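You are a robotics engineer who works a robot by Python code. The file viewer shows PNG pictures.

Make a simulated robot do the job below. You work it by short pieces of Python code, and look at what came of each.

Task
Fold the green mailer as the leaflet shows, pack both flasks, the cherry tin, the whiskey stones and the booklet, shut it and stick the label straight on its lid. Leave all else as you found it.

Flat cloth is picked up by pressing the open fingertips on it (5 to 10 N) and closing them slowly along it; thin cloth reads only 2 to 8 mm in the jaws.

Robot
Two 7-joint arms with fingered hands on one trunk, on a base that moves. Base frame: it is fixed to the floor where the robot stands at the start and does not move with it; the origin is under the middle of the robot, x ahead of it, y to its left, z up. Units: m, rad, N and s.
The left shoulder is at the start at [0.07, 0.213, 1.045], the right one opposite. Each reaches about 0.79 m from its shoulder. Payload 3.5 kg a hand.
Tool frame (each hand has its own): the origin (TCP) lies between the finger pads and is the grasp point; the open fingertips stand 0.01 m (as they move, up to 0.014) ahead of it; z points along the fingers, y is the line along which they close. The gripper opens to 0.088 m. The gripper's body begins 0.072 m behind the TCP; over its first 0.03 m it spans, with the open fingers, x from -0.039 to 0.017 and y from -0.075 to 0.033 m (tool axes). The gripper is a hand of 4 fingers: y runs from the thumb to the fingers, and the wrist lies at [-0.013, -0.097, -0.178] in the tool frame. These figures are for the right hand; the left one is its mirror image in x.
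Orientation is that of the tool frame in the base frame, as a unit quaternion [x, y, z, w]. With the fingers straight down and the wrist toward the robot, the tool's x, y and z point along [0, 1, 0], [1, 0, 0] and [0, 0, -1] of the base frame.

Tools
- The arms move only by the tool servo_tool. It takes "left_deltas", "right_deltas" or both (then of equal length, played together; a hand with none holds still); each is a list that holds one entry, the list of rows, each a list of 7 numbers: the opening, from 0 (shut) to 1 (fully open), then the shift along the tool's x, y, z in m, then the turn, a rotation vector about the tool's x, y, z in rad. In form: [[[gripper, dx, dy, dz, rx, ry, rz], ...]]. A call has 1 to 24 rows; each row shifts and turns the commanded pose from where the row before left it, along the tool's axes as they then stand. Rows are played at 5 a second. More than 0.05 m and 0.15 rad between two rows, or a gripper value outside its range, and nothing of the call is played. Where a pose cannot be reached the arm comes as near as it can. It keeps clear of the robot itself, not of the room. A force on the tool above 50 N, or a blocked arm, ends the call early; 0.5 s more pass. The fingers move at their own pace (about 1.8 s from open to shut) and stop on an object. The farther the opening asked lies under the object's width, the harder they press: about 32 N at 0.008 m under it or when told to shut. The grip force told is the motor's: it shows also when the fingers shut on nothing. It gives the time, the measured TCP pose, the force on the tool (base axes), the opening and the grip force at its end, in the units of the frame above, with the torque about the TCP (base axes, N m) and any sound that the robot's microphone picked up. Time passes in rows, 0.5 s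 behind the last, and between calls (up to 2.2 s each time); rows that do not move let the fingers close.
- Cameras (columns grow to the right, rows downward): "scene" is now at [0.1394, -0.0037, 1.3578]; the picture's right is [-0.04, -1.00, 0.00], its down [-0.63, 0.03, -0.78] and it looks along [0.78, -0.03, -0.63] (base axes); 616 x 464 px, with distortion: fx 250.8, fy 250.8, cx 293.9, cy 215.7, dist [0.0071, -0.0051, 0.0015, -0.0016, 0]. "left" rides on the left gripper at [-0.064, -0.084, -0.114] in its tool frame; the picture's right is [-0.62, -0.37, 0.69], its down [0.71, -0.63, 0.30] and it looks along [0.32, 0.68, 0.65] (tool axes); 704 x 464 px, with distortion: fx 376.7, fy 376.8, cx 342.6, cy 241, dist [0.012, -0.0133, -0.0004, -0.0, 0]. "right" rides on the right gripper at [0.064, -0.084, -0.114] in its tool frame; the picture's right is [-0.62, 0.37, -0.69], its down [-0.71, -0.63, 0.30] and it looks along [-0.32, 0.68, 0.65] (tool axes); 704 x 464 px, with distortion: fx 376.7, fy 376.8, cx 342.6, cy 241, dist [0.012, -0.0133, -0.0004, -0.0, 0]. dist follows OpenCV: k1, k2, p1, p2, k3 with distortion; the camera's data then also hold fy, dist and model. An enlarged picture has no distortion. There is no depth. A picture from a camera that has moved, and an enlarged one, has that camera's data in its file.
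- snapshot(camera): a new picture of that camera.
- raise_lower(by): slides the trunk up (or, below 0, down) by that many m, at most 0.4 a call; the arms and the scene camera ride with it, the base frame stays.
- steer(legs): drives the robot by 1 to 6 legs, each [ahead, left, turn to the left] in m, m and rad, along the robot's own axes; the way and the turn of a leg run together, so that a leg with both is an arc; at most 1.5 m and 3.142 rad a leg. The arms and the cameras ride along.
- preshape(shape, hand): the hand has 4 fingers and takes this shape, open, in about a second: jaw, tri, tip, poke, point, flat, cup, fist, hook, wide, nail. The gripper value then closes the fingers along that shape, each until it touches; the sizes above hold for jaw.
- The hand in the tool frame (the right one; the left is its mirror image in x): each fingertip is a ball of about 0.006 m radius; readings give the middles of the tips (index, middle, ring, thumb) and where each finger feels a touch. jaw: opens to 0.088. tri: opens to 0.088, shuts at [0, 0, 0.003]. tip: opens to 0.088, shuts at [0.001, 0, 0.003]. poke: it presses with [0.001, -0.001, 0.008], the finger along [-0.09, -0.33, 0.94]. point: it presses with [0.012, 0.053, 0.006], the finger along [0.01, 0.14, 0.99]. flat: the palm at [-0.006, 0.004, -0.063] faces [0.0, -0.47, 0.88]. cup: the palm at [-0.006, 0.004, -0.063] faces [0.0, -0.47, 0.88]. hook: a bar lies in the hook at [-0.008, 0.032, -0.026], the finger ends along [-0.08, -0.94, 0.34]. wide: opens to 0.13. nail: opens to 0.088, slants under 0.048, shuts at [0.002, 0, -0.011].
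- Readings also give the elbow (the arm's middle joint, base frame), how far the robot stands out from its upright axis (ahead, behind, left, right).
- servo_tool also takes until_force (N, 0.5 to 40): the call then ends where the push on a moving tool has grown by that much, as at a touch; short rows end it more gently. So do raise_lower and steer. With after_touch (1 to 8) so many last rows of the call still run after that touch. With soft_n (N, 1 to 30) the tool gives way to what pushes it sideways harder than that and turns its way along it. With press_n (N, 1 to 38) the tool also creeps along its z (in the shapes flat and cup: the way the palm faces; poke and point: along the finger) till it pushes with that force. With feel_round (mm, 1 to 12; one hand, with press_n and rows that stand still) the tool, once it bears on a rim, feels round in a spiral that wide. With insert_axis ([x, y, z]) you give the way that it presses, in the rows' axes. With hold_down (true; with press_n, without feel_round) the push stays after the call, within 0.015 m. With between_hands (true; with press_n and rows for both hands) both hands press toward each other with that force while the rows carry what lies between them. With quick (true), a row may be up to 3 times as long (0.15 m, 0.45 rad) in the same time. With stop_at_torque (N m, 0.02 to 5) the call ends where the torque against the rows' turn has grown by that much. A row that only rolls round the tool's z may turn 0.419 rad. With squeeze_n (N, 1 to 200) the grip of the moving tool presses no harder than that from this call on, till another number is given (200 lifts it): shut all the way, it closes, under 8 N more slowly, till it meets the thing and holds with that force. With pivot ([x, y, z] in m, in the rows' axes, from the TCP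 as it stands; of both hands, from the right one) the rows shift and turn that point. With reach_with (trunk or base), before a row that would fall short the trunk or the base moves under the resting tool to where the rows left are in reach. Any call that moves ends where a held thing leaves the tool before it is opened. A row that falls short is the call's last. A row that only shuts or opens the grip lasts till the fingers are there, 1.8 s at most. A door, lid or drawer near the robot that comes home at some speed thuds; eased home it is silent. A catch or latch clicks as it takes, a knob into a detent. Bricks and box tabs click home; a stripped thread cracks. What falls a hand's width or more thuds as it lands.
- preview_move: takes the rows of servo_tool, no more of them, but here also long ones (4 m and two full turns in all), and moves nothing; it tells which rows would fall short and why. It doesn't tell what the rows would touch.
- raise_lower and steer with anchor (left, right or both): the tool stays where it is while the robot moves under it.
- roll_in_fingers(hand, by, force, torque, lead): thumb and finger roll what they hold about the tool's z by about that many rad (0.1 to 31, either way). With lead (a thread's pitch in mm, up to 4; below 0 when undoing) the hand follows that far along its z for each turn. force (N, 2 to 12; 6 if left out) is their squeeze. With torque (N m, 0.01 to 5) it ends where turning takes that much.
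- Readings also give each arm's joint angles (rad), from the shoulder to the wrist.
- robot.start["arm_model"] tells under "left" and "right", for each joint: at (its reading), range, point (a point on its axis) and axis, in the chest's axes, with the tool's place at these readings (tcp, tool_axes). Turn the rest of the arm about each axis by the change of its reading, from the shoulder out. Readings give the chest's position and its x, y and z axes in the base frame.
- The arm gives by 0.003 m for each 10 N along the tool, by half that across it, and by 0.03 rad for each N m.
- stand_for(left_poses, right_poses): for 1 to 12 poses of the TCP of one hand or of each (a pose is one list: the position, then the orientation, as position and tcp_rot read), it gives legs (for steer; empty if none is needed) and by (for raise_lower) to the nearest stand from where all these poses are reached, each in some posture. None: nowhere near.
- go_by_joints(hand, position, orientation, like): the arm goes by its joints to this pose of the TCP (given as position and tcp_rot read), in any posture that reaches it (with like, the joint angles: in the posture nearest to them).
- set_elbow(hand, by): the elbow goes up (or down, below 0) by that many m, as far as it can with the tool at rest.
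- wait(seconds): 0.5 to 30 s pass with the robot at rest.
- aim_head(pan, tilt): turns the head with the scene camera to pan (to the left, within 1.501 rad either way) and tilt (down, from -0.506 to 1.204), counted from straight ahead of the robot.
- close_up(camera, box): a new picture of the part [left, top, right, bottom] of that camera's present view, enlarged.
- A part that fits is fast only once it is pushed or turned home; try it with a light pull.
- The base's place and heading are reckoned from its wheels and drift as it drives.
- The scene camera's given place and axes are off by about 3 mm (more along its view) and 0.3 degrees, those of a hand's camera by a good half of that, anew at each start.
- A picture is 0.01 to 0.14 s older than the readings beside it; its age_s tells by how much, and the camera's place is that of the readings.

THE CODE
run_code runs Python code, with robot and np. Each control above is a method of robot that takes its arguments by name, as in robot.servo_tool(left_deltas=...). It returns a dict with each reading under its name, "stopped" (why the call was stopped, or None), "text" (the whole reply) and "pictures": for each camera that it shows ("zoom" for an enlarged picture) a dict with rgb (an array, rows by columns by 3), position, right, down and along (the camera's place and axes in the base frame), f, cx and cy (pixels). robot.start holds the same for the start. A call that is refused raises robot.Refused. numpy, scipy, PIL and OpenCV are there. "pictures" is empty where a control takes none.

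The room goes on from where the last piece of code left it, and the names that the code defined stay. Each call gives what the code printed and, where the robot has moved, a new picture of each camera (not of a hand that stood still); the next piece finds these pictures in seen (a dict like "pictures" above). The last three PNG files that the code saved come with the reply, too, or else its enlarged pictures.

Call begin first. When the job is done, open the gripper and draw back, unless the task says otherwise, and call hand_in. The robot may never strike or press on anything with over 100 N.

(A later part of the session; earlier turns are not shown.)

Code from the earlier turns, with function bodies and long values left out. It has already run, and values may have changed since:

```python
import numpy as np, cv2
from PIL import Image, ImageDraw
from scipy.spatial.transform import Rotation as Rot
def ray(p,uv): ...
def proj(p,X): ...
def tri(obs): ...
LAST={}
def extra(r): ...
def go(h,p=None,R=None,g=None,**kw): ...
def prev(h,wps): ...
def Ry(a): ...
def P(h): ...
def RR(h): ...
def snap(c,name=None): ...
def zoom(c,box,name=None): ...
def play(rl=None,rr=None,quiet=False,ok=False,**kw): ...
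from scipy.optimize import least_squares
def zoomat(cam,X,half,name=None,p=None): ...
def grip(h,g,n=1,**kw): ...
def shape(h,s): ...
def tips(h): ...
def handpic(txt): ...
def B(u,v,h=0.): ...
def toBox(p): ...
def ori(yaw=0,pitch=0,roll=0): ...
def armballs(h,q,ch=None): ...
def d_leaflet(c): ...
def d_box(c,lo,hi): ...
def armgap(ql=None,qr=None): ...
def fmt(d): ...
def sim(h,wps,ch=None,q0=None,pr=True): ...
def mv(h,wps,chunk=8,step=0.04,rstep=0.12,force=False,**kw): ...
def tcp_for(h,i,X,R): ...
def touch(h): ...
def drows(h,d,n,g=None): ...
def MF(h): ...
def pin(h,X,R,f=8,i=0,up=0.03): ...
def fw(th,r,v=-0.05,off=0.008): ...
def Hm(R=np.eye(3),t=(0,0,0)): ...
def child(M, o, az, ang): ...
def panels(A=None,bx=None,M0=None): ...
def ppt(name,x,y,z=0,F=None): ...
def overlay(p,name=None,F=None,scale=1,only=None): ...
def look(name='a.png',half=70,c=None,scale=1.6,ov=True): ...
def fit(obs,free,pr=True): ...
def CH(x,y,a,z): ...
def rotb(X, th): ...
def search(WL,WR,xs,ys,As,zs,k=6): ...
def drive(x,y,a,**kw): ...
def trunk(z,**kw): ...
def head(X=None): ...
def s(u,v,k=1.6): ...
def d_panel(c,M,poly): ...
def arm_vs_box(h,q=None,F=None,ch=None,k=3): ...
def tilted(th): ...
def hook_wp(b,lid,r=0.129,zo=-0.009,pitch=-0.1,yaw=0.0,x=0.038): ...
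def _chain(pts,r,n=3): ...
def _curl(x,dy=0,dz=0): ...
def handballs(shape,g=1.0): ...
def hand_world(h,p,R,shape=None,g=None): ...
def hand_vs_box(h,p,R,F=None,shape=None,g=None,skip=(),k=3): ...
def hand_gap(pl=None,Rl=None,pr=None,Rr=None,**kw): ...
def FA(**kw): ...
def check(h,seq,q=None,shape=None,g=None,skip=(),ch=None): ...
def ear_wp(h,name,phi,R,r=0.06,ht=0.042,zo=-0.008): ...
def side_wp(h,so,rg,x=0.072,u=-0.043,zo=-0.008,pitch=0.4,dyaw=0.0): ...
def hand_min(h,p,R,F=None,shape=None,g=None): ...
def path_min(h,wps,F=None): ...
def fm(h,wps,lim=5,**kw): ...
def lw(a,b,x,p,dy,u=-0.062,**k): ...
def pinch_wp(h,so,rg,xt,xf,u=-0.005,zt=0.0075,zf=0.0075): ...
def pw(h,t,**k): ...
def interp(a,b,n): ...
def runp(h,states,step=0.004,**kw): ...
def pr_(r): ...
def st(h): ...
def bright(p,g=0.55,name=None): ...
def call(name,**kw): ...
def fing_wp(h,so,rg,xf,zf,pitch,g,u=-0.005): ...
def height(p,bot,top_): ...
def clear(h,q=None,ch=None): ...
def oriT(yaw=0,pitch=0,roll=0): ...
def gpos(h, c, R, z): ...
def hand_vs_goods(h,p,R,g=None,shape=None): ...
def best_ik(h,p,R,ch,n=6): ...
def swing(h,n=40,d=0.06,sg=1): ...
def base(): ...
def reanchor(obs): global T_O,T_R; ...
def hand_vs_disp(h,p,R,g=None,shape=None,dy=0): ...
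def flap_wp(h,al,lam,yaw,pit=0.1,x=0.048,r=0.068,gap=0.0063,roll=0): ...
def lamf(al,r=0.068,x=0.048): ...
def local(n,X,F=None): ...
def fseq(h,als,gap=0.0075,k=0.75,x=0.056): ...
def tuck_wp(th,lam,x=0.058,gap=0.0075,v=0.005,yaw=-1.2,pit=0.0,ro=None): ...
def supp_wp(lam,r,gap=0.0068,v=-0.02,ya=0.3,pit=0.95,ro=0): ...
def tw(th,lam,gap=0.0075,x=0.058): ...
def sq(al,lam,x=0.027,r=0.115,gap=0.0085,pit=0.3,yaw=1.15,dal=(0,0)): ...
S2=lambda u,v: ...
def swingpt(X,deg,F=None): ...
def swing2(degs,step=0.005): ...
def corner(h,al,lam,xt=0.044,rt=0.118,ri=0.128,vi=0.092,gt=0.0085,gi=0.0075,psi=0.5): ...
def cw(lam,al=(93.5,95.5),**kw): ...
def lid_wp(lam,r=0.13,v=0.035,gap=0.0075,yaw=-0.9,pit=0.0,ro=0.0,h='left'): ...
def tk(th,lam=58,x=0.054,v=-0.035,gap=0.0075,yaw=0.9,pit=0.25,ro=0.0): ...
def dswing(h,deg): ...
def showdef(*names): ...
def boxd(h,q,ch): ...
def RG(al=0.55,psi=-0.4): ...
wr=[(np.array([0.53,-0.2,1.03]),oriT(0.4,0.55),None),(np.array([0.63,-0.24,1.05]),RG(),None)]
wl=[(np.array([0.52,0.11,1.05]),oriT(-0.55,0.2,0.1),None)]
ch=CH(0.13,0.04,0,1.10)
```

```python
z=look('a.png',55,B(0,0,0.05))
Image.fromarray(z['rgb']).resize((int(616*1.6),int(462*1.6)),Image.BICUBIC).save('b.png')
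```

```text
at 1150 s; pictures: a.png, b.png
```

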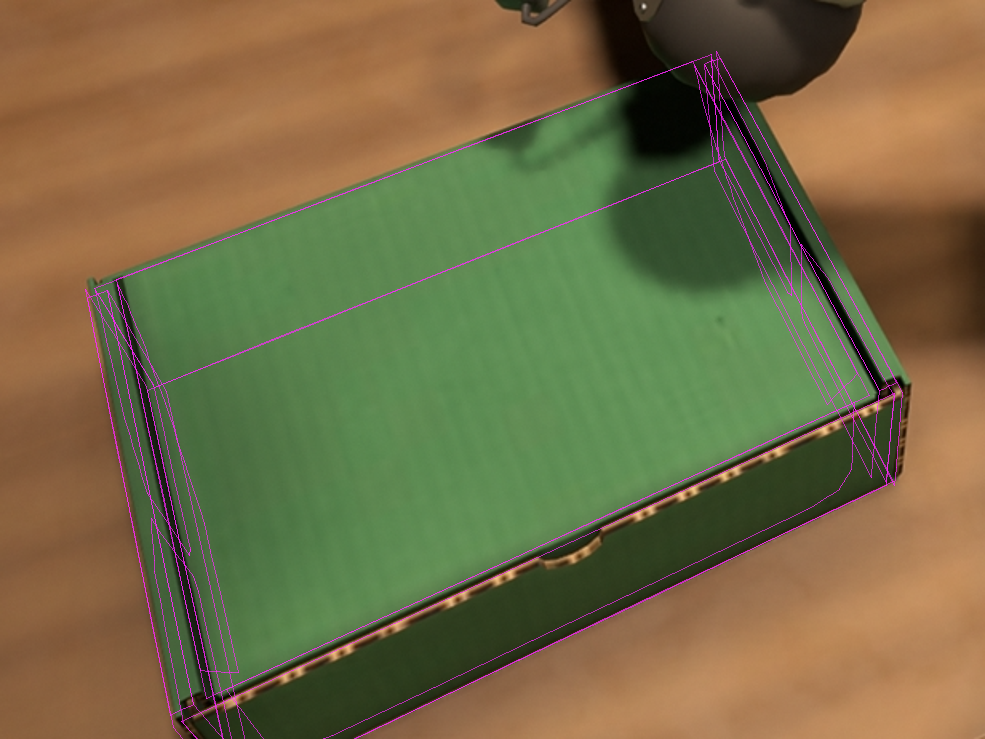

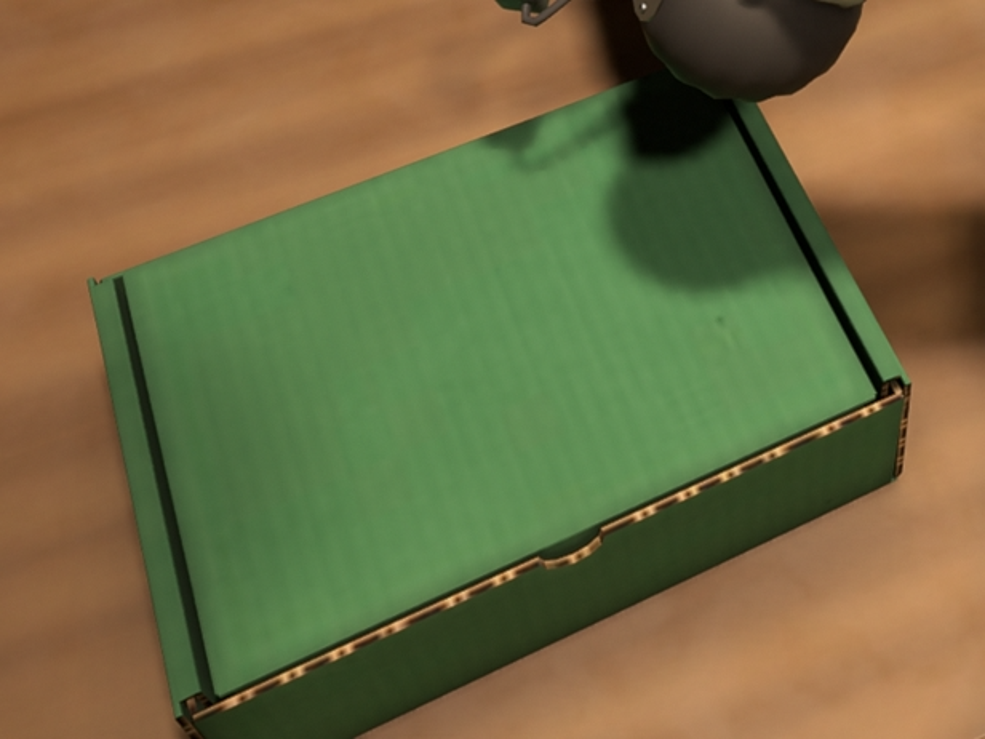

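```python
wr=[(np.array([0.80,-0.24,0.95]),RG(),None),(np.array([0.83,-0.262,0.885]),RG(),None),(np.array([0.888,-0.28,0.857]),RG(),None)]
q=None
for i in range(1,4):
    q,e,wo=sim('right',wr[:i]); print(boxd('right',q,None))
print(prev('right',wr))
for p,R in ((np.array([0.74,0.02,0.98]),oriT(-0.95,0.3,0.1)),(np.array([0.78,0.0,0.96]),oriT(-0.9,0.4,0.1)),(np.array([0.78,0.0,0.96]),oriT(-0.8,0.4,0.3))):
    q,e,wo=sim('left',[(p,R,None)]); c=p+R@[-0.064,-0.084,-0.114]; d=np.array([0.89,-0.28,0.856])-c; dl=R.T@d; dl/=np.linalg.norm(dl)
    print(c.round(2),np.linalg.norm(d).round(2),'px',(342+377*(dl@[-0.62,-0.37,0.69])/(dl@[0.32,0.68,0.65])).round(),(241+377*(dl@[0.71,-0.63,0.30])/(dl@[0.32,0.68,0.65])).round())
```

```text
right sim err 0.000 mg 0.47  q [ 1.98  0.36  0.43  1.68  0.51  1.42 -0.26] el [ 0.47 -0.27  1.2 ]
0.045503656812514164
right sim err 0.000 mg 0.47 table 0.059 q [ 1.78  0.25  0.28  1.39  0.38  1.33 -0.18] el [ 0.49 -0.24  1.15]
0.03192155057880565
right sim err 0.000 mg 0.47 leaf 0.076 table 0.031 disp 0.051 q [ 1.56  0.17  0.2   0.92  0.26  1.08 -0.19] el [ 0.49 -0.21  1.08]
0.04964491389988562
every row is in reach
right fingertips at the last pose, as now bent (base frame): [[1.189, -0.627, 0.871], [1.182, -0.639, 0.874], [1.174, -0.649, 0.879], [1.166, -0.627, 0.839]]
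left sim err 0.000 mg 0.30  q [ 2.27  0.09  0.44  1.51 -0.23 -0.09 -0.82] el [0.44 0.27 1.28]
[0.62 0.07 1.06] 0.49 px 415.0 132.0
left sim err 0.000 mg 0.31  q [ 2.11  0.05  0.46  1.34 -0.28 -0.02 -0.81] el [0.47 0.26 1.24]
[0.65 0.05 1.03] 0.44 px 455.0 123.0
left sim err 0.000 mg 0.31  q [ 2.2  -0.06  0.43  1.46 -0.13  0.22 -0.8 ] el [0.45 0.22 1.27]
[0.64 0.03 1.01] 0.43 px 470.0 70.0
at 1150 s; pictures: scene
```

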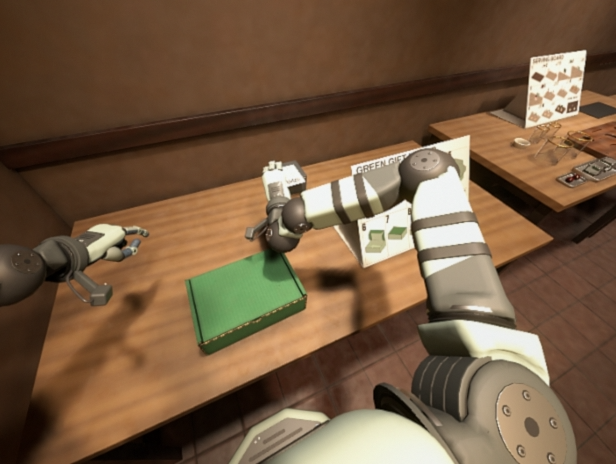

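```python
mv('right',[(np.array([0.80,-0.24,0.96]),RG(),None),(np.array([0.815,-0.255,0.905]),RG(),None)],chunk=3)
print(arm_vs_box('right'),hand_vs_box('right',P('right'),RR('right')))
wl=[(np.array([0.78,0.04,0.97]),oriT(-1.25,0.3,0.1),None)]
sim('left',wl); print(path_min('left',wl)); print(prev('left',wl))
```

```text
R p [ 0.8155 -0.2561  0.9048] z [ 0.79 -0.39 -0.48] y [0.52 0.   0.85] F [ 1.2 -0.2  0.3] w 0.0273 gf 0.0 el [ 0.48 -0.25  1.17]
   q [ 1.86  0.29  0.31  1.52  0.38  1.39 -0.22] table 0.077
sr:0.030(b16) b:0.032(b16) ebr:0.033(b16) sr-C:28 b-C:30 ebr-C:31
left sim err 0.000 mg 0.31  q [ 2.    0.14  0.48  1.04 -0.45 -0.56 -1.  ] el [0.48 0.28 1.21]
((150.0, 'b-Itip:150'), (172.0, 'Itip/C:172'))
every row is in reach
left fingertips at the last pose, as now bent (base frame): [[1.126, -0.345, 0.986], [1.133, -0.273, 1.016], [1.145, -0.268, 1.02], [1.116, -0.313, 0.999]]
at 1152 s; pictures: scene, right
```

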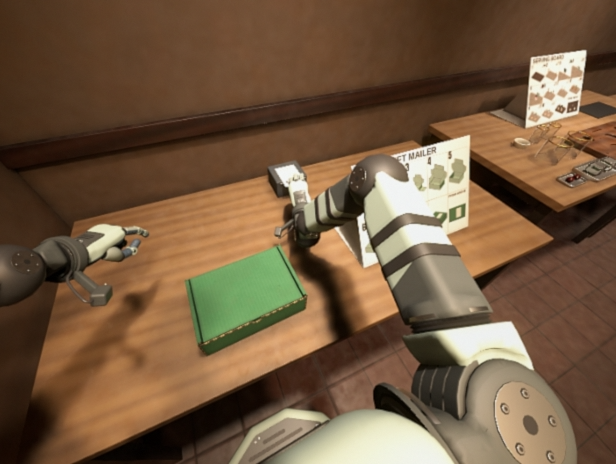

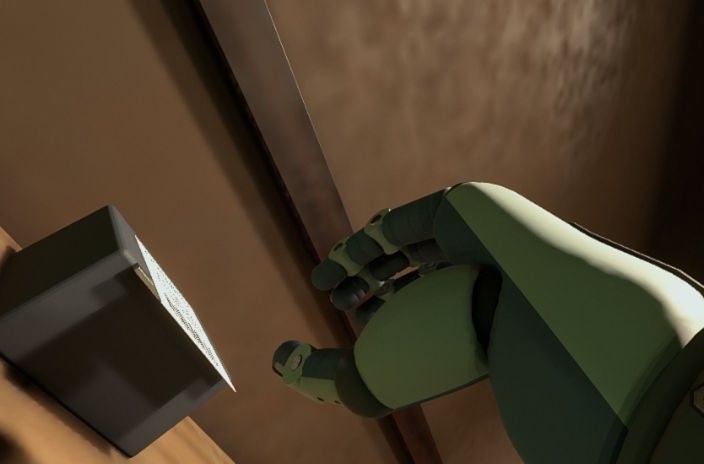

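```python
fm('left',wl)
LB=np.array([0.92,-0.28,0.85])
zl=zoomat('left',LB,62,'zl.png'); zr=zoomat('right',[0.9,-0.28,0.853],110,'zr.png')
zz=zoom('scene',[415,180,480,229],'z.png')
```

```text
L p [0.7789 0.0391 0.9699] z [ 0.19 -0.25 -0.95] y [ 0.27 -0.92  0.29] F [-0.5  0.2  0.2] w 0.0806 gf 0.1 el [0.47 0.28 1.21]
   q [ 2.    0.14  0.46  1.04 -0.47 -0.56 -0.99] 
   min b-Itip:150 Itip/C:172
at 1155 s; pictures: scene, left, zl.png, zr.png, z.png
```

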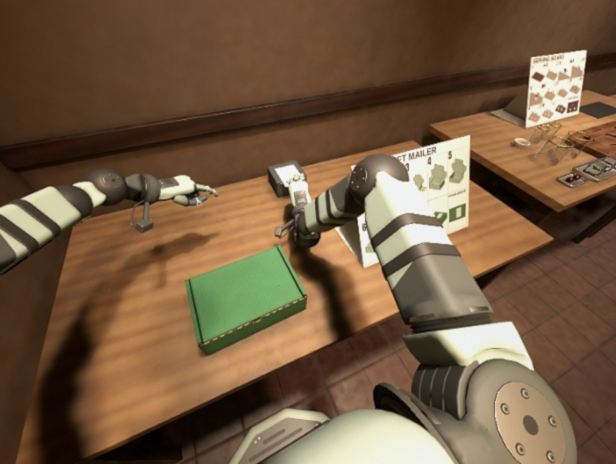

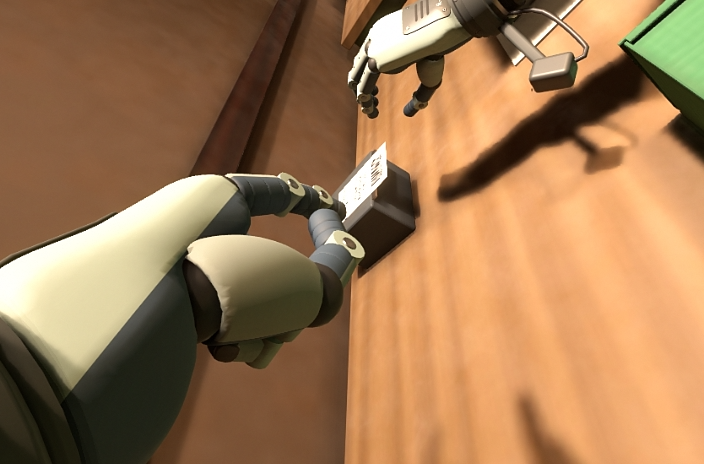

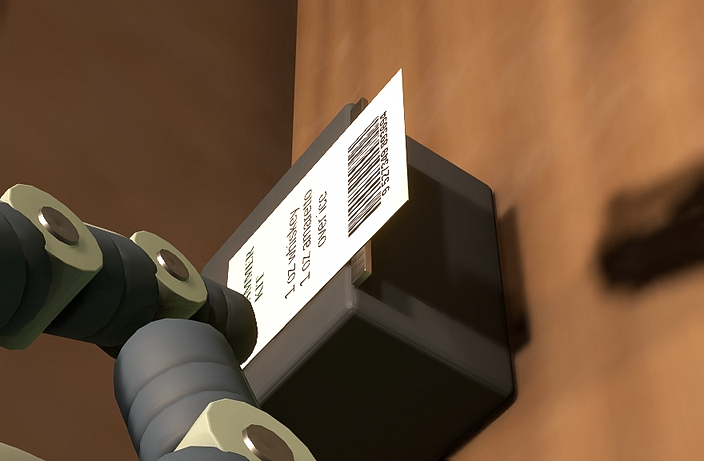

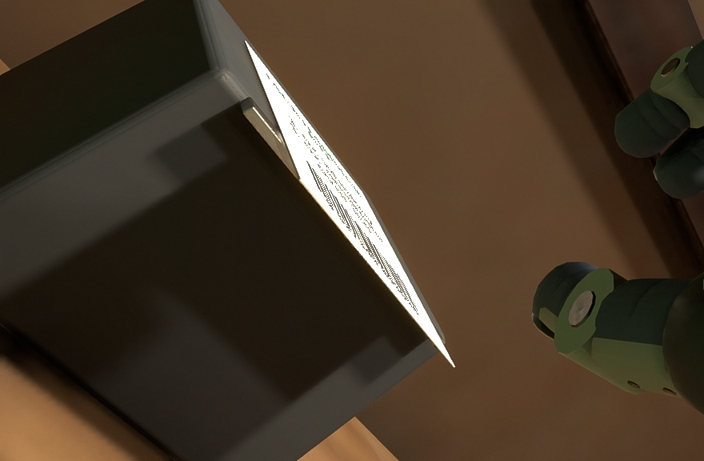

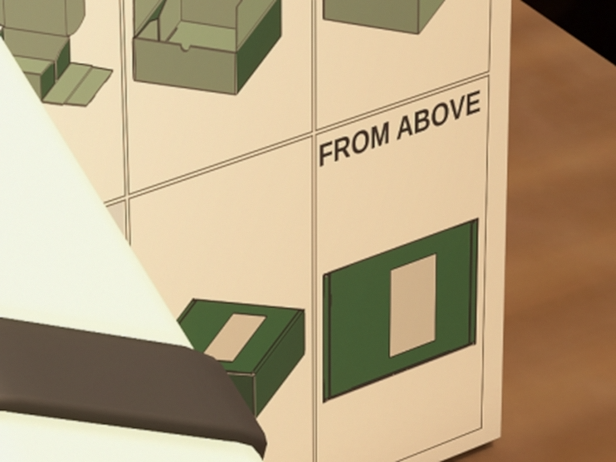

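```python
Hh=cv2.getPerspectiveTransform(np.float32([(323,273),(479,219),(475,343),(324,403)]),np.float32([(0.082,0.1265),(0.082,-0.1265),(-0.082,-0.1265),(-0.082,0.1265)]))
lc=cv2.perspectiveTransform(np.float32([[(391,269),(436,254),(435,340),(390,357)]]),Hh)[0]; print(lc.round(4),lc.mean(0).round(4))
L={}
for n,o in dict(FL=[(zl,(408,199)),(zr,(300,179))],FR=[(zl,(401,68)),(zr,(455,367))],barLfronttop=[(zl,(364,272)),(zr,(251,108))],dFLtop=[(zl,(355,305)),(zr,(217,70))],RL=[(zl,(240,372)),(zr,(246,41))]).items():
    X,e=tri(o); L[n]=X; print(n,X.round(4),e)
print(tips('right'))
pl=snap('left'); print([np.round(proj(pl,t),1) for t in tips('right')]); print([np.round(proj(zr,t),1) for t in tips('right')])
zl2=zoomat('left',P('right'),50,'b.png',pl); print([np.round(proj(zl2,t),1) for t in tips('right')])
```

```text
[[ 0.0575  0.0198]
 [ 0.0563 -0.0543]
 [-0.0564 -0.0557]
 [-0.0557  0.02  ]] [ 0.0004 -0.0175]
FL [ 0.8814 -0.2494  0.855 ] [0.0023, 0.0023]
FR [ 0.8799 -0.3264  0.855 ] [0.0021, 0.0021]
barLfronttop [ 0.9074 -0.2391  0.8534] [0.0023, 0.0023]
dFLtop [ 0.9138 -0.2288  0.8524] [0.0026, 0.0026]
RL [ 0.9768 -0.2477  0.8569] [0.0027, 0.0027]
[[ 0.8277 -0.2545  0.9202]
 [ 0.8237 -0.2668  0.9235]
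 [ 0.8182 -0.2785  0.9271]
 [ 0.8062 -0.2589  0.8879]]
[array([371.8, 113.4]), array([371.3, 103.4]), array([371.5,  92.5]), array([407.8, 112. ])]
[array([659.9, 126.6]), array([699.2, 166.1]), array([740.9, 204.3]), array([591.5, 292.4])]
[array([267.8, 245.5]), array([265.7, 199.3]), array([266.4, 149.4]), array([434. , 239.4])]
at 1155 s; pictures: b.png
```

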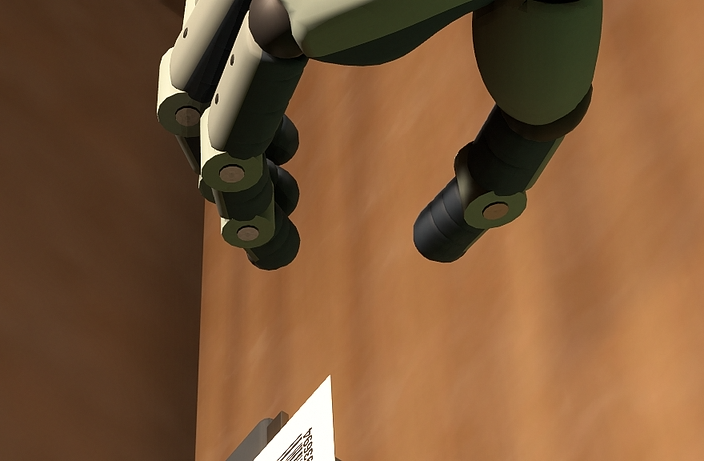

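```python
wr=[(np.array([0.838,-0.272,0.885]),RG(),None),(np.array([0.858,-0.284,0.859]),RG(),None)]
for i in (1,2):
    q,e,wo=sim('right',wr[:i]); print(boxd('right',q,None))
mv('right',wr,chunk=2,step=0.02,until_force=5)
print(arm_vs_box('right'),tips('right'))
pl=snap('left'); zl=zoomat('left',[0.875,-0.285,0.856],45,'zl.png',pl); print([np.round(proj(zl,t),1) for t in tips('right')])
zr=zoomat('right',[0.88,-0.285,0.856],120,'zr.png'); print([np.round(proj(zr,t),1) for t in tips('right')])
```

```text
right sim err 0.000 mg 0.65 leaf 0.079 table 0.057 q [ 1.77  0.25  0.25  1.36  0.33  1.3  -0.2 ] el [ 0.49 -0.24  1.14]
0.03859949355712794
right sim err 0.000 mg 0.61 leaf 0.075 table 0.031 disp 0.077 q [ 1.65  0.21  0.2   1.15  0.27  1.22 -0.19] el [ 0.49 -0.23  1.11]
0.04538195236410589
R p [ 0.8578 -0.282   0.8583] z [ 0.79 -0.39 -0.48] y [ 0.52 -0.    0.85] F [-0.2 -0.9  0.1] w 0.0273 gf 0.1 el [ 0.49 -0.23  1.11]
   q [ 1.65  0.21  0.21  1.15  0.26  1.22 -0.2 ] leaf 0.073 table 0.031 disp 0.076
sr:0.052(b11) rr:0.052(b11) b:0.055(b11) [[ 0.8707 -0.279   0.8725]
 [ 0.8667 -0.2912  0.8758]
 [ 0.8612 -0.303   0.8794]
 [ 0.8492 -0.2833  0.8402]]
[array([311. , 197.9]), array([308.5, 151.3]), array([308.8, 101.5]), array([471.4, 191. ])]
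[array([419.7, 186.7]), array([456.9, 223.5]), array([496.1, 259. ]), array([354.2, 342.6])]
at 1159 s; pictures: scene, right, zl.png, zr.png
```

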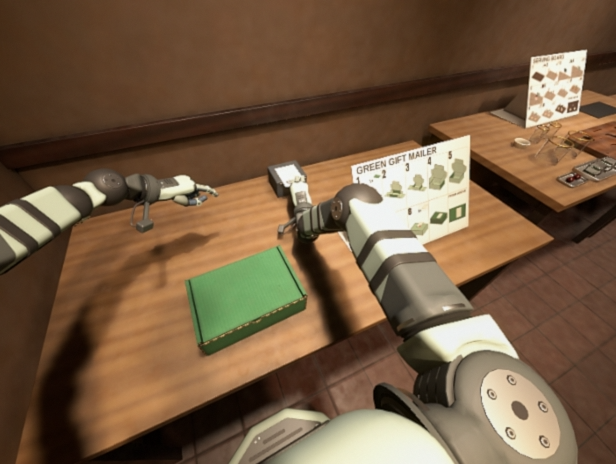

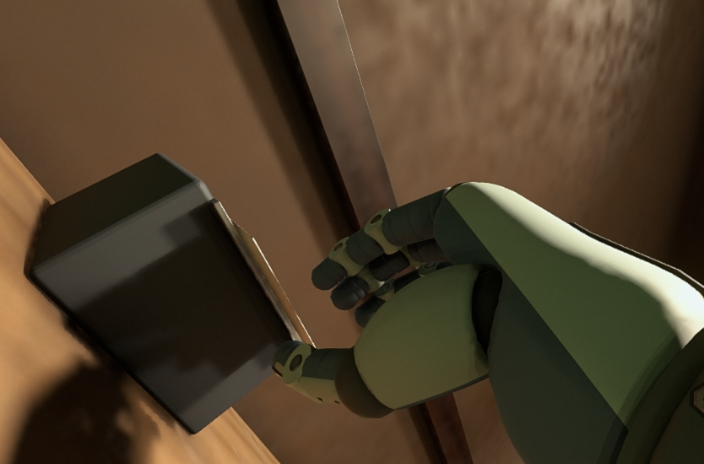

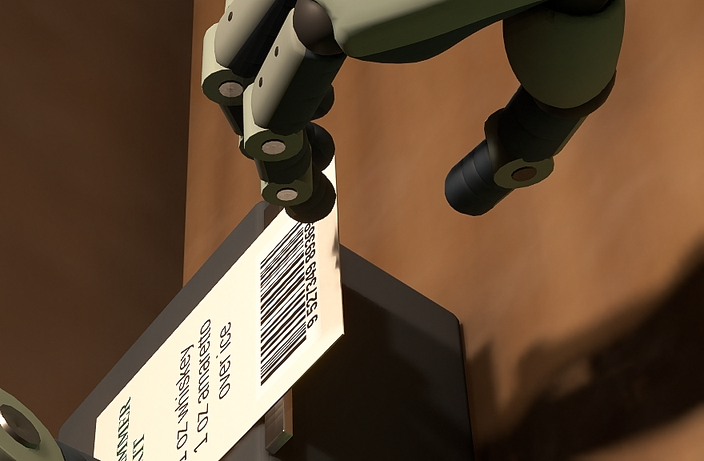

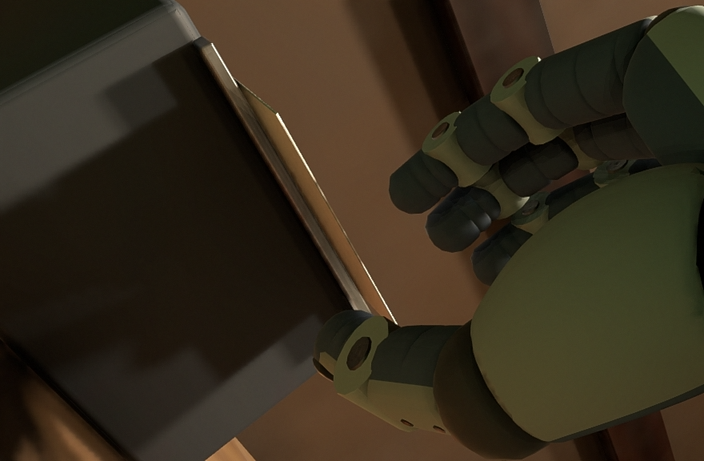

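```python
print(tri([(zl,(343,333)),(zr,(278,113))]),tri([(zl,(282,435)),(zr,(206,45))]))
r=go('right',[0.878,-0.287,0.858],RG(),step=0.01,until_force=2)
r=go('right',[0.8925,-0.287,0.858],RG(),step=0.005,until_force=2); print(r['stopped'])
print(tips('right'),touch('right'))
pl=snap('left'); zl=zoomat('left',[0.885,-0.285,0.856],42,'zl.png',pl); print([np.round(proj(zl,t),1) for t in tips('right')])
zr=zoomat('right',[0.89,-0.285,0.856],110,'zr.png')
```

```text
(array([ 0.8823, -0.2504,  0.8551]), [0.0007, 0.0007]) (array([ 0.9088, -0.24  ,  0.8532]), [0.001, 0.001])
R p [ 0.8791 -0.2873  0.8583] z [ 0.78 -0.4  -0.48] y [0.53 0.   0.85] F [0.5 0.2 0.7] w 0.0273 gf 0.1 el [ 0.49 -0.22  1.09]
R p [ 0.8906 -0.2862  0.8577] z [ 0.79 -0.39 -0.48] y [ 0.52 -0.    0.85] F [ 0.2 -0.3 -0.9] w 0.0273 gf 0.1 el [ 0.49 -0.22  1.08]
None
[[ 0.9036 -0.2832  0.8719]
 [ 0.8996 -0.2954  0.8752]
 [ 0.8941 -0.3072  0.8788]
 [ 0.8821 -0.2875  0.8396]] None
[array([250.2, 258.1]), array([248.4, 209.7]), array([249.2, 158.3]), array([414.2, 250.3])]
at 1161 s; pictures: scene, right, zl.png, zr.png
```

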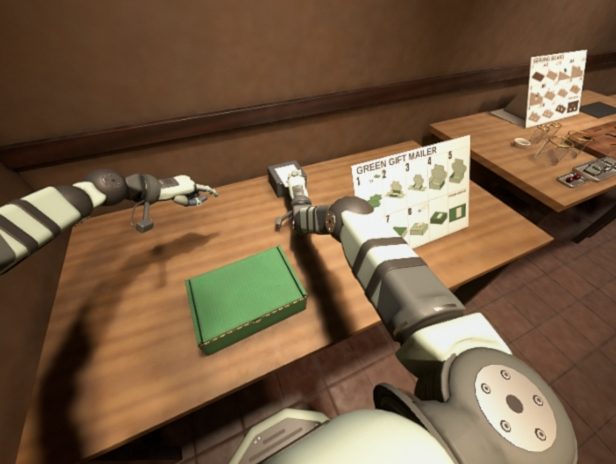

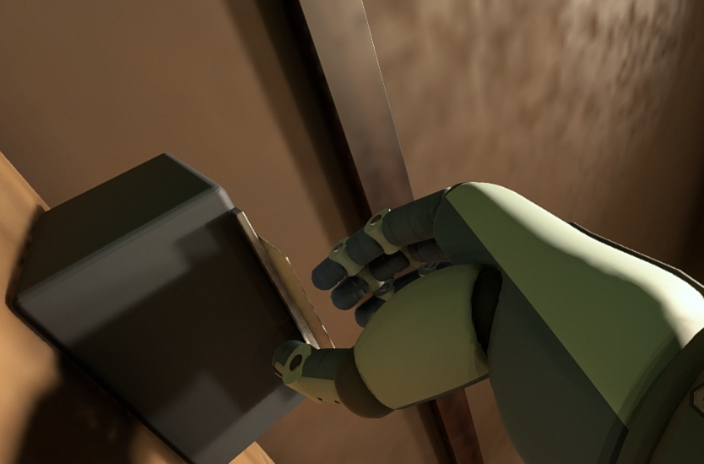

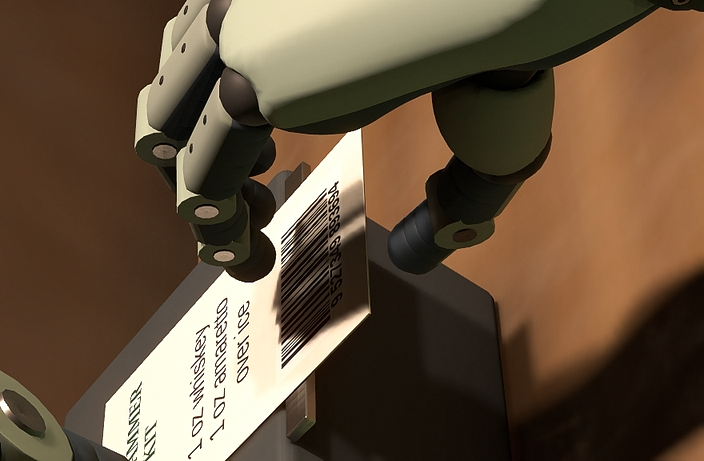

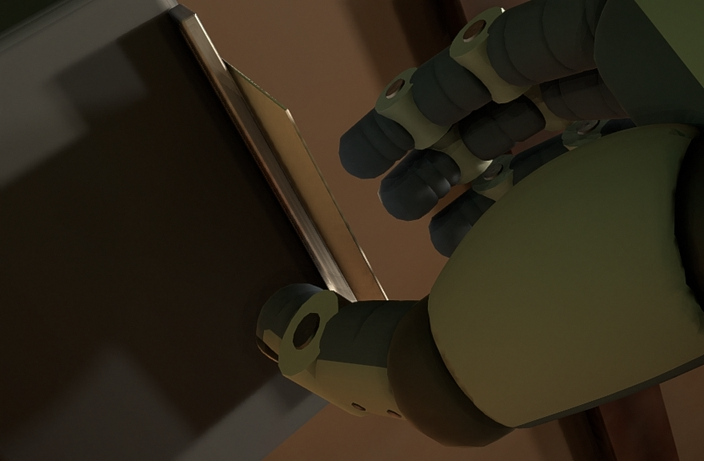

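```python
r=go('right',[0.8955,-0.288,0.857],RG(),step=0.003,until_force=2); print(r['stopped'])
grip('right',0.12,2,squeeze_n=6); print(tips('right'),touch('right'))
grip('right',0.0,6,squeeze_n=6); print(tips('right'),touch('right'),extra(LAST) if 'text' in LAST else '')
pl=snap('left'); zl=zoomat('left',[0.905,-0.285,0.856],55,'zl.png',pl)
zr=zoomat('right',[0.895,-0.285,0.856],110,'zr.png')
```

```text
R p [ 0.8974 -0.2887  0.8578] z [ 0.79 -0.39 -0.48] y [ 0.52 -0.    0.85] F [ 0.5 -0.1 -0.5] w 0.0273 gf 0.0 el [ 0.49 -0.22  1.07]
None
R p [ 0.8973 -0.289   0.8577] z [ 0.79 -0.39 -0.48] y [ 0.52 -0.    0.85] F [0.  0.9 0.3] w 0.0123 gf 0.0 el [ 0.49 -0.22  1.07]
[[ 0.9065 -0.2859  0.8646]
 [ 0.9032 -0.2989  0.8665]
 [ 0.8963 -0.3098  0.8725]
 [ 0.8936 -0.2901  0.8475]] None
R p [ 0.8972 -0.2889  0.8579] z [ 0.79 -0.38 -0.48] y [0.52 0.   0.85] F [ 0.2 -0.1  1.6] w 0.0025 gf 6.0 el [ 0.49 -0.22  1.07]
[[ 0.9049 -0.2864  0.8613]
 [ 0.8986 -0.2983  0.863 ]
 [ 0.8909 -0.3102  0.8644]
 [ 0.8961 -0.289   0.8519]] [[0.0065, 0.0041, 0.0057], [-0.0062, 0.0019, 0.0077], None, [0.0002, -0.0048, -0.0077]] []
at 1166 s; pictures: scene, right, zl.png, zr.png
```

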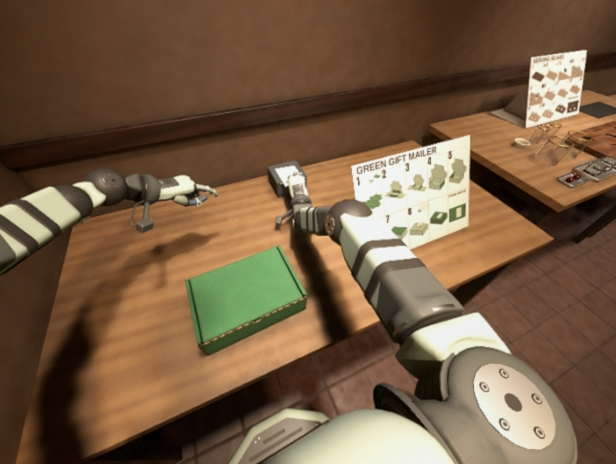

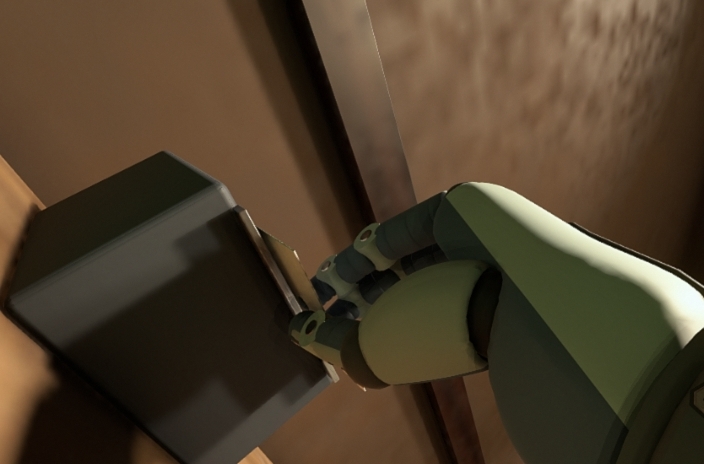

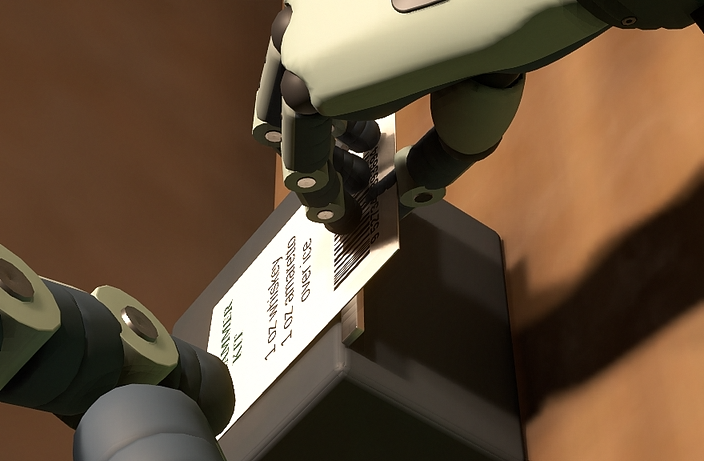

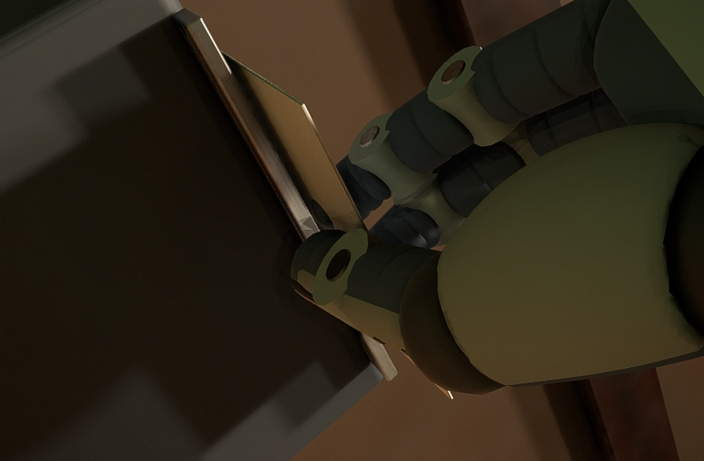

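```python
print(tri([(zl,(400,247)),(zr,(305,105))]))
call('wait',seconds=0.5); print(MF('right'))
r=play(rr=drows('right',[-0.001,0,0.006],4),until_force=3); call('wait',seconds=0.5); print(r['stopped'],MF('right'),touch('right'))
pl=snap('left'); zl=zoomat('left',[0.915,-0.285,0.856],60,'zl.png',pl)
zr=zoomat('right',[0.905,-0.27,0.856],120,'zr.png')
```

```text
(array([ 0.8833, -0.2495,  0.8564]), [0.0014, 0.0014])
[-0.2255 -0.0452  0.8   ]
R p [ 0.8961 -0.2893  0.8637] z [ 0.79 -0.39 -0.48] y [ 0.52 -0.    0.85] F [ 0.7  0.4 -0.1] w 0.0021 gf 6.4 el [ 0.49 -0.22  1.08]
None [0.1706 0.2687 0.11  ] [[0.0059, 0.0032, 0.0049], [-0.0084, 0.0013, 0.0066], None, [0.0002, -0.0026, -0.0049]]
at 1168 s; pictures: scene, right, zl.png, zr.png
```

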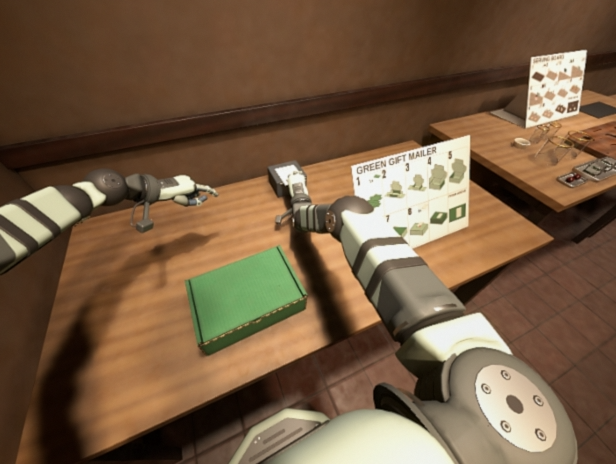

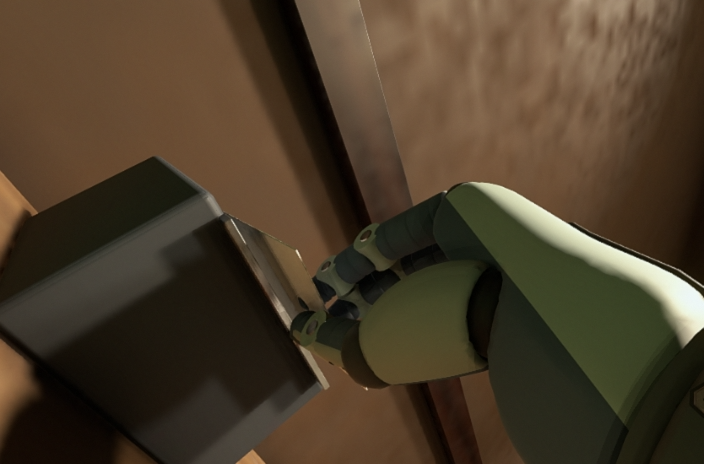

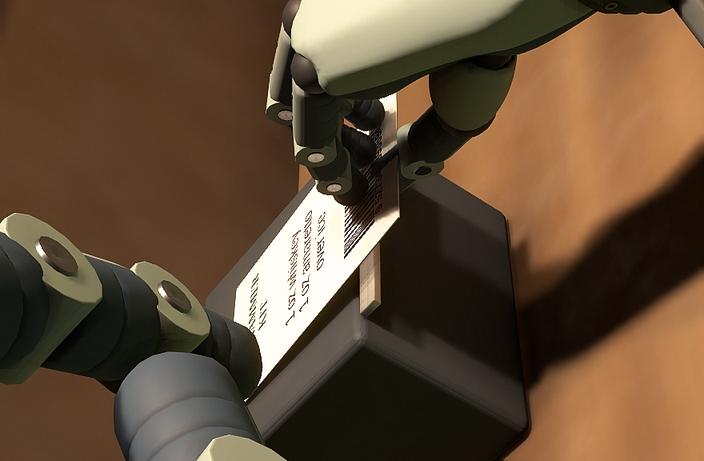

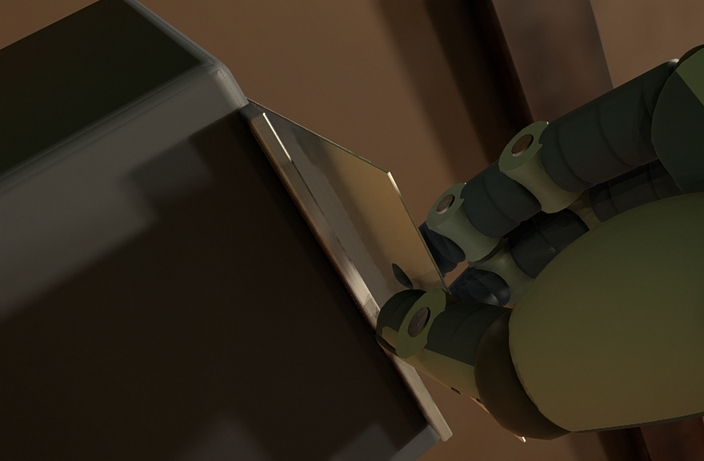

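```python
r=play(rr=drows('right',[-0.002,0,0.014],7),until_force=2.5); call('wait',seconds=0.5); print(r['stopped'],MF('right'),touch('right'))
pl=snap('left'); zl=zoomat('left',[0.915,-0.285,0.862],62,'zl.png',pl)
zr=zoomat('right',[0.915,-0.27,0.866],130,'zr.png')
zs=zoomat('scene',[0.93,-0.28,0.86],38,'z.png')
```

```text
R p [ 0.8926 -0.2892  0.8766] z [ 0.79 -0.39 -0.48] y [ 0.52 -0.    0.85] F [-0.1 -0.2  0.2] w 0.0022 gf 5.9 el [ 0.49 -0.22  1.1 ]
None [-0.3589  0.0607 -0.16  ] [[0.0055, 0.0023, 0.0036], [-0.0093, 0.0, 0.0036], None, [-0.001, -0.0007, 0.0005]]
at 1170 s; pictures: scene, right, zl.png, zr.png, z.png
```

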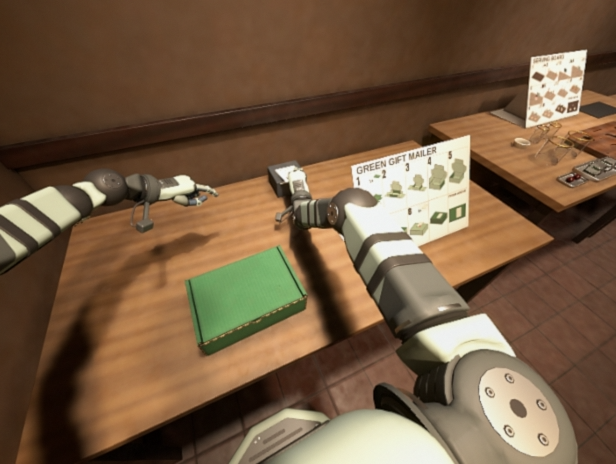

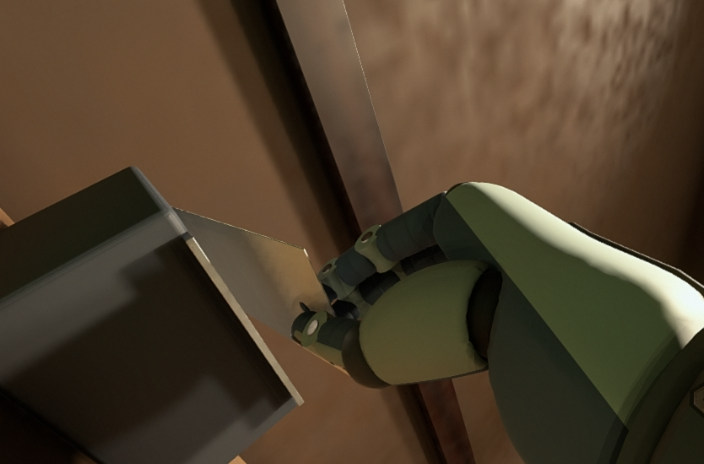

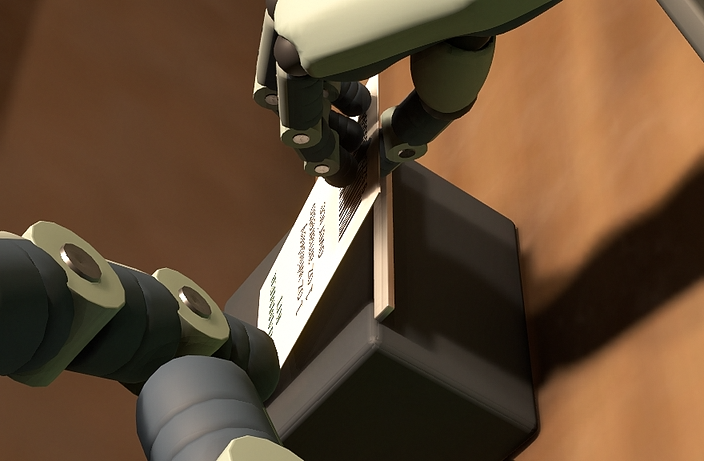

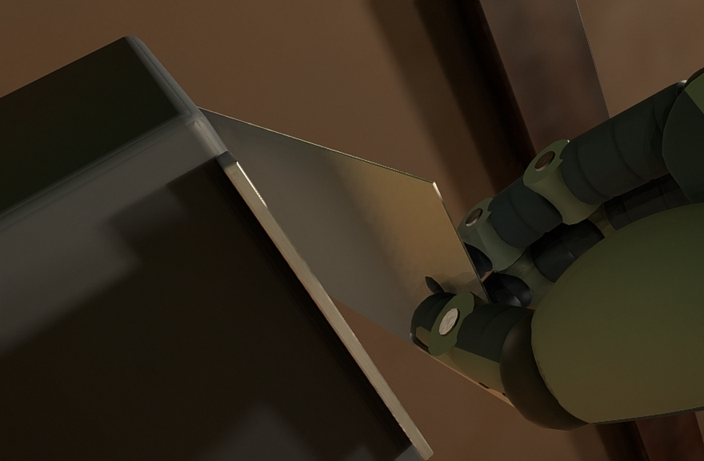

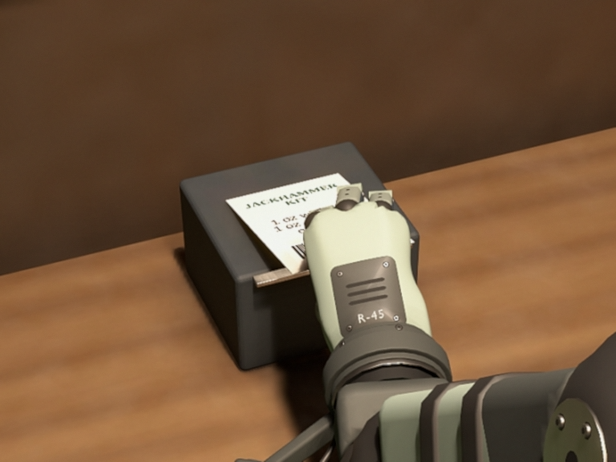

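```python
r=play(rr=drows('right',[0.0,0,0.025],8),until_force=2.5); call('wait',seconds=0.5); print(r['stopped'],MF('right'),touch('right'))
if not r['stopped']:
    r=play(rr=drows('right',[0.0,0,0.03],8),until_force=2.5); call('wait',seconds=0.5); print(r['stopped'],MF('right'),touch('right'))
pl=snap('left'); zl=zoomat('left',[0.925,-0.285,0.89],70,'zl.png',pl)
zr=zoomat('right',[0.925,-0.275,0.905],140,'zr.png')
zs=zoomat('scene',[0.93,-0.28,0.89],38,'z.png')
```

```text
R p [ 0.8933 -0.2883  0.9026] z [ 0.79 -0.39 -0.48] y [ 0.52 -0.    0.85] F [0.4 0.3 0.2] w 0.0004 gf 6.1 el [ 0.49 -0.22  1.13]
None [ 0.1393 -0.1353 -0.15  ] [[0.0049, 0.0004, 0.0027], [-0.008, -0.0012, 0.0031], None, [-0.0006, 0.0007, 0.0022]]
R p [ 0.894  -0.2885  0.9328] z [ 0.79 -0.39 -0.48] y [ 0.52 -0.    0.85] F [ 0.5 -1.1  0.5] w 0.0001 gf 6.1 el [ 0.49 -0.23  1.15]
None [-0.255   0.1019 -0.35  ] [[0.005, 0.0008, 0.0027], [-0.0079, -0.0008, 0.0027], None, [-0.0001, 0.0008, 0.0017]]
at 1176 s; pictures: scene, right, zl.png, zr.png, z.png
```

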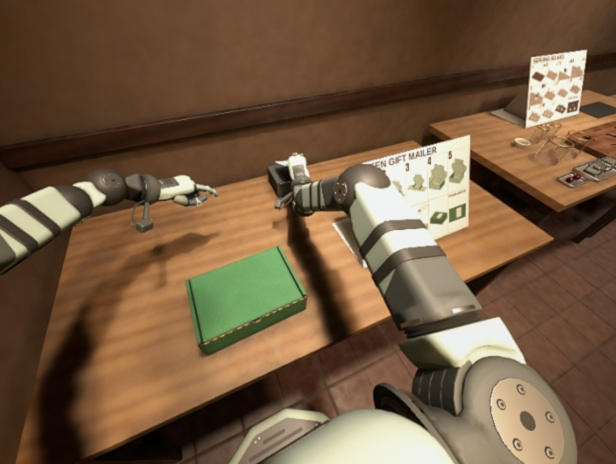

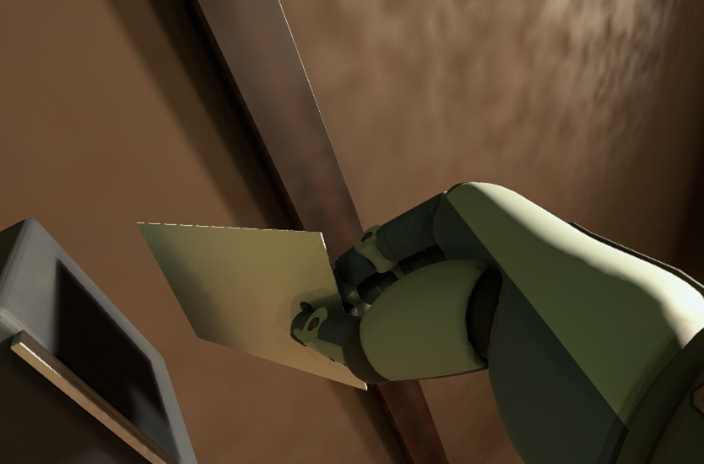

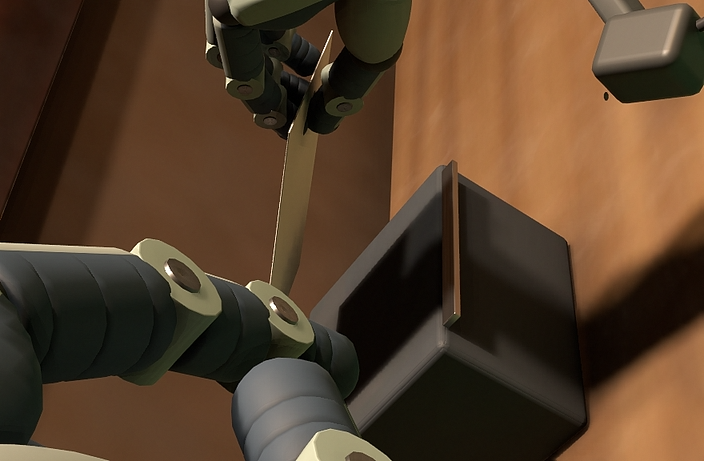

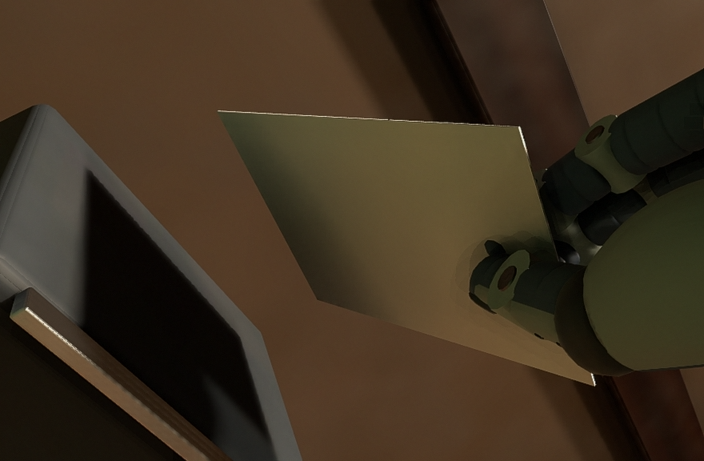

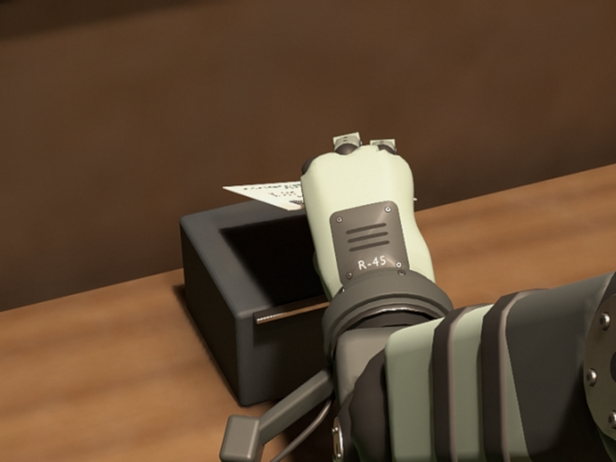

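```python
LW,LL=0.0755,0.113
def lab_pts(W=None,Ln=None):
    W=LW if W is None else W; Ln=LL if Ln is None else Ln
    return dict(FL=np.array([-Ln/2,W/2,0]),FR=np.array([-Ln/2,-W/2,0]),RL=np.array([Ln/2,W/2,0]),RR=np.array([Ln/2,-W/2,0]))
def fitlab(obs,p0,R0,size=False,pr=True):
    def un(v): return v[:3]/1000, R0@Rot.from_rotvec(v[3:6]/100).as_matrix(), (lab_pts(v[6]/1000,v[7]/1000) if size else lab_pts())
    def res(v):
        c,R,Lp=un(v); out=[]
        for p,uv,n in obs:
            o,d=ray(p,uv); X=c+R@Lp[n]-o; out+=list((X-d*(X@d))*1000)
        return np.array(out)
    s_=least_squares(res,list(np.array(p0)*1000)+[0,0,0]+([LW*1000,LL*1000] if size else [])); c,R,_=un(s_.x)
    if pr: print('c',c.round(4),'ypr',np.degrees(Rot.from_matrix(R).as_euler('ZYX')).round(1),'res',np.linalg.norm(s_.fun.reshape(-1,3),axis=1).round(1),s_.x[6:].round(1))
    return c,R
ob=[(zr,(218,111),'RL'),(zr,(520,127),'FL'),(zr,(594,386),'FR'),(zr,(318,299),'RR')]
c,R=fitlab(ob,[0.93,-0.285,0.91],Ry(0.55))
print({k:np.round(proj(zl,c+R@v)) for k,v in lab_pts().items()},{k:np.round(proj(zs,c+R@v)) for k,v in lab_pts().items()})
ob2=ob+[(zl,(288,133),'FL'),(zl,(332,32),'FR'),(zs,(222,187),'RL')]
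c,R=fitlab(ob2,c,R); c2,R2=fitlab(ob2,c,R,size=True)
cT=RR('right').T@(c-P('right')); RT=RR('right').T@R; print(cT,RT.round(3)); print('TCP in label',R.T@(P('right')-c))
```

```text
c [ 0.9301 -0.2874  0.9121] ypr [-0.1 25.7  9.2] res [0.1 0.1 0.1 0.1] []
{'FL': array([294., 133.]), 'FR': array([337.,  32.]), 'RL': array([263., 375.]), 'RR': array([303., 266.])} {'FL': array([289., 210.]), 'FR': array([419., 199.]), 'RL': array([224., 188.]), 'RR': array([341., 179.])}
c [ 0.9314 -0.2881  0.9125] ypr [ 0.3 26.3  9.6] res [0.3 0.5 0.9 0.5 0.5 0.6 0.9] []
c [ 0.9324 -0.2892  0.9124] ypr [ 0.6 26.3  9.3] res [0.5 0.3 0.3 0.3 0.4 0.1 0.4] [ 77.5 113.5]
[0.0166 0.0024 0.039 ] [[ 0.391  0.902 -0.186]
 [ 0.09   0.163  0.982]
 [ 0.916 -0.401 -0.017]]
TCP in label [-0.0424  0.0002  0.0014]
at 1176 s; pictures: none, as the robot has not moved
```

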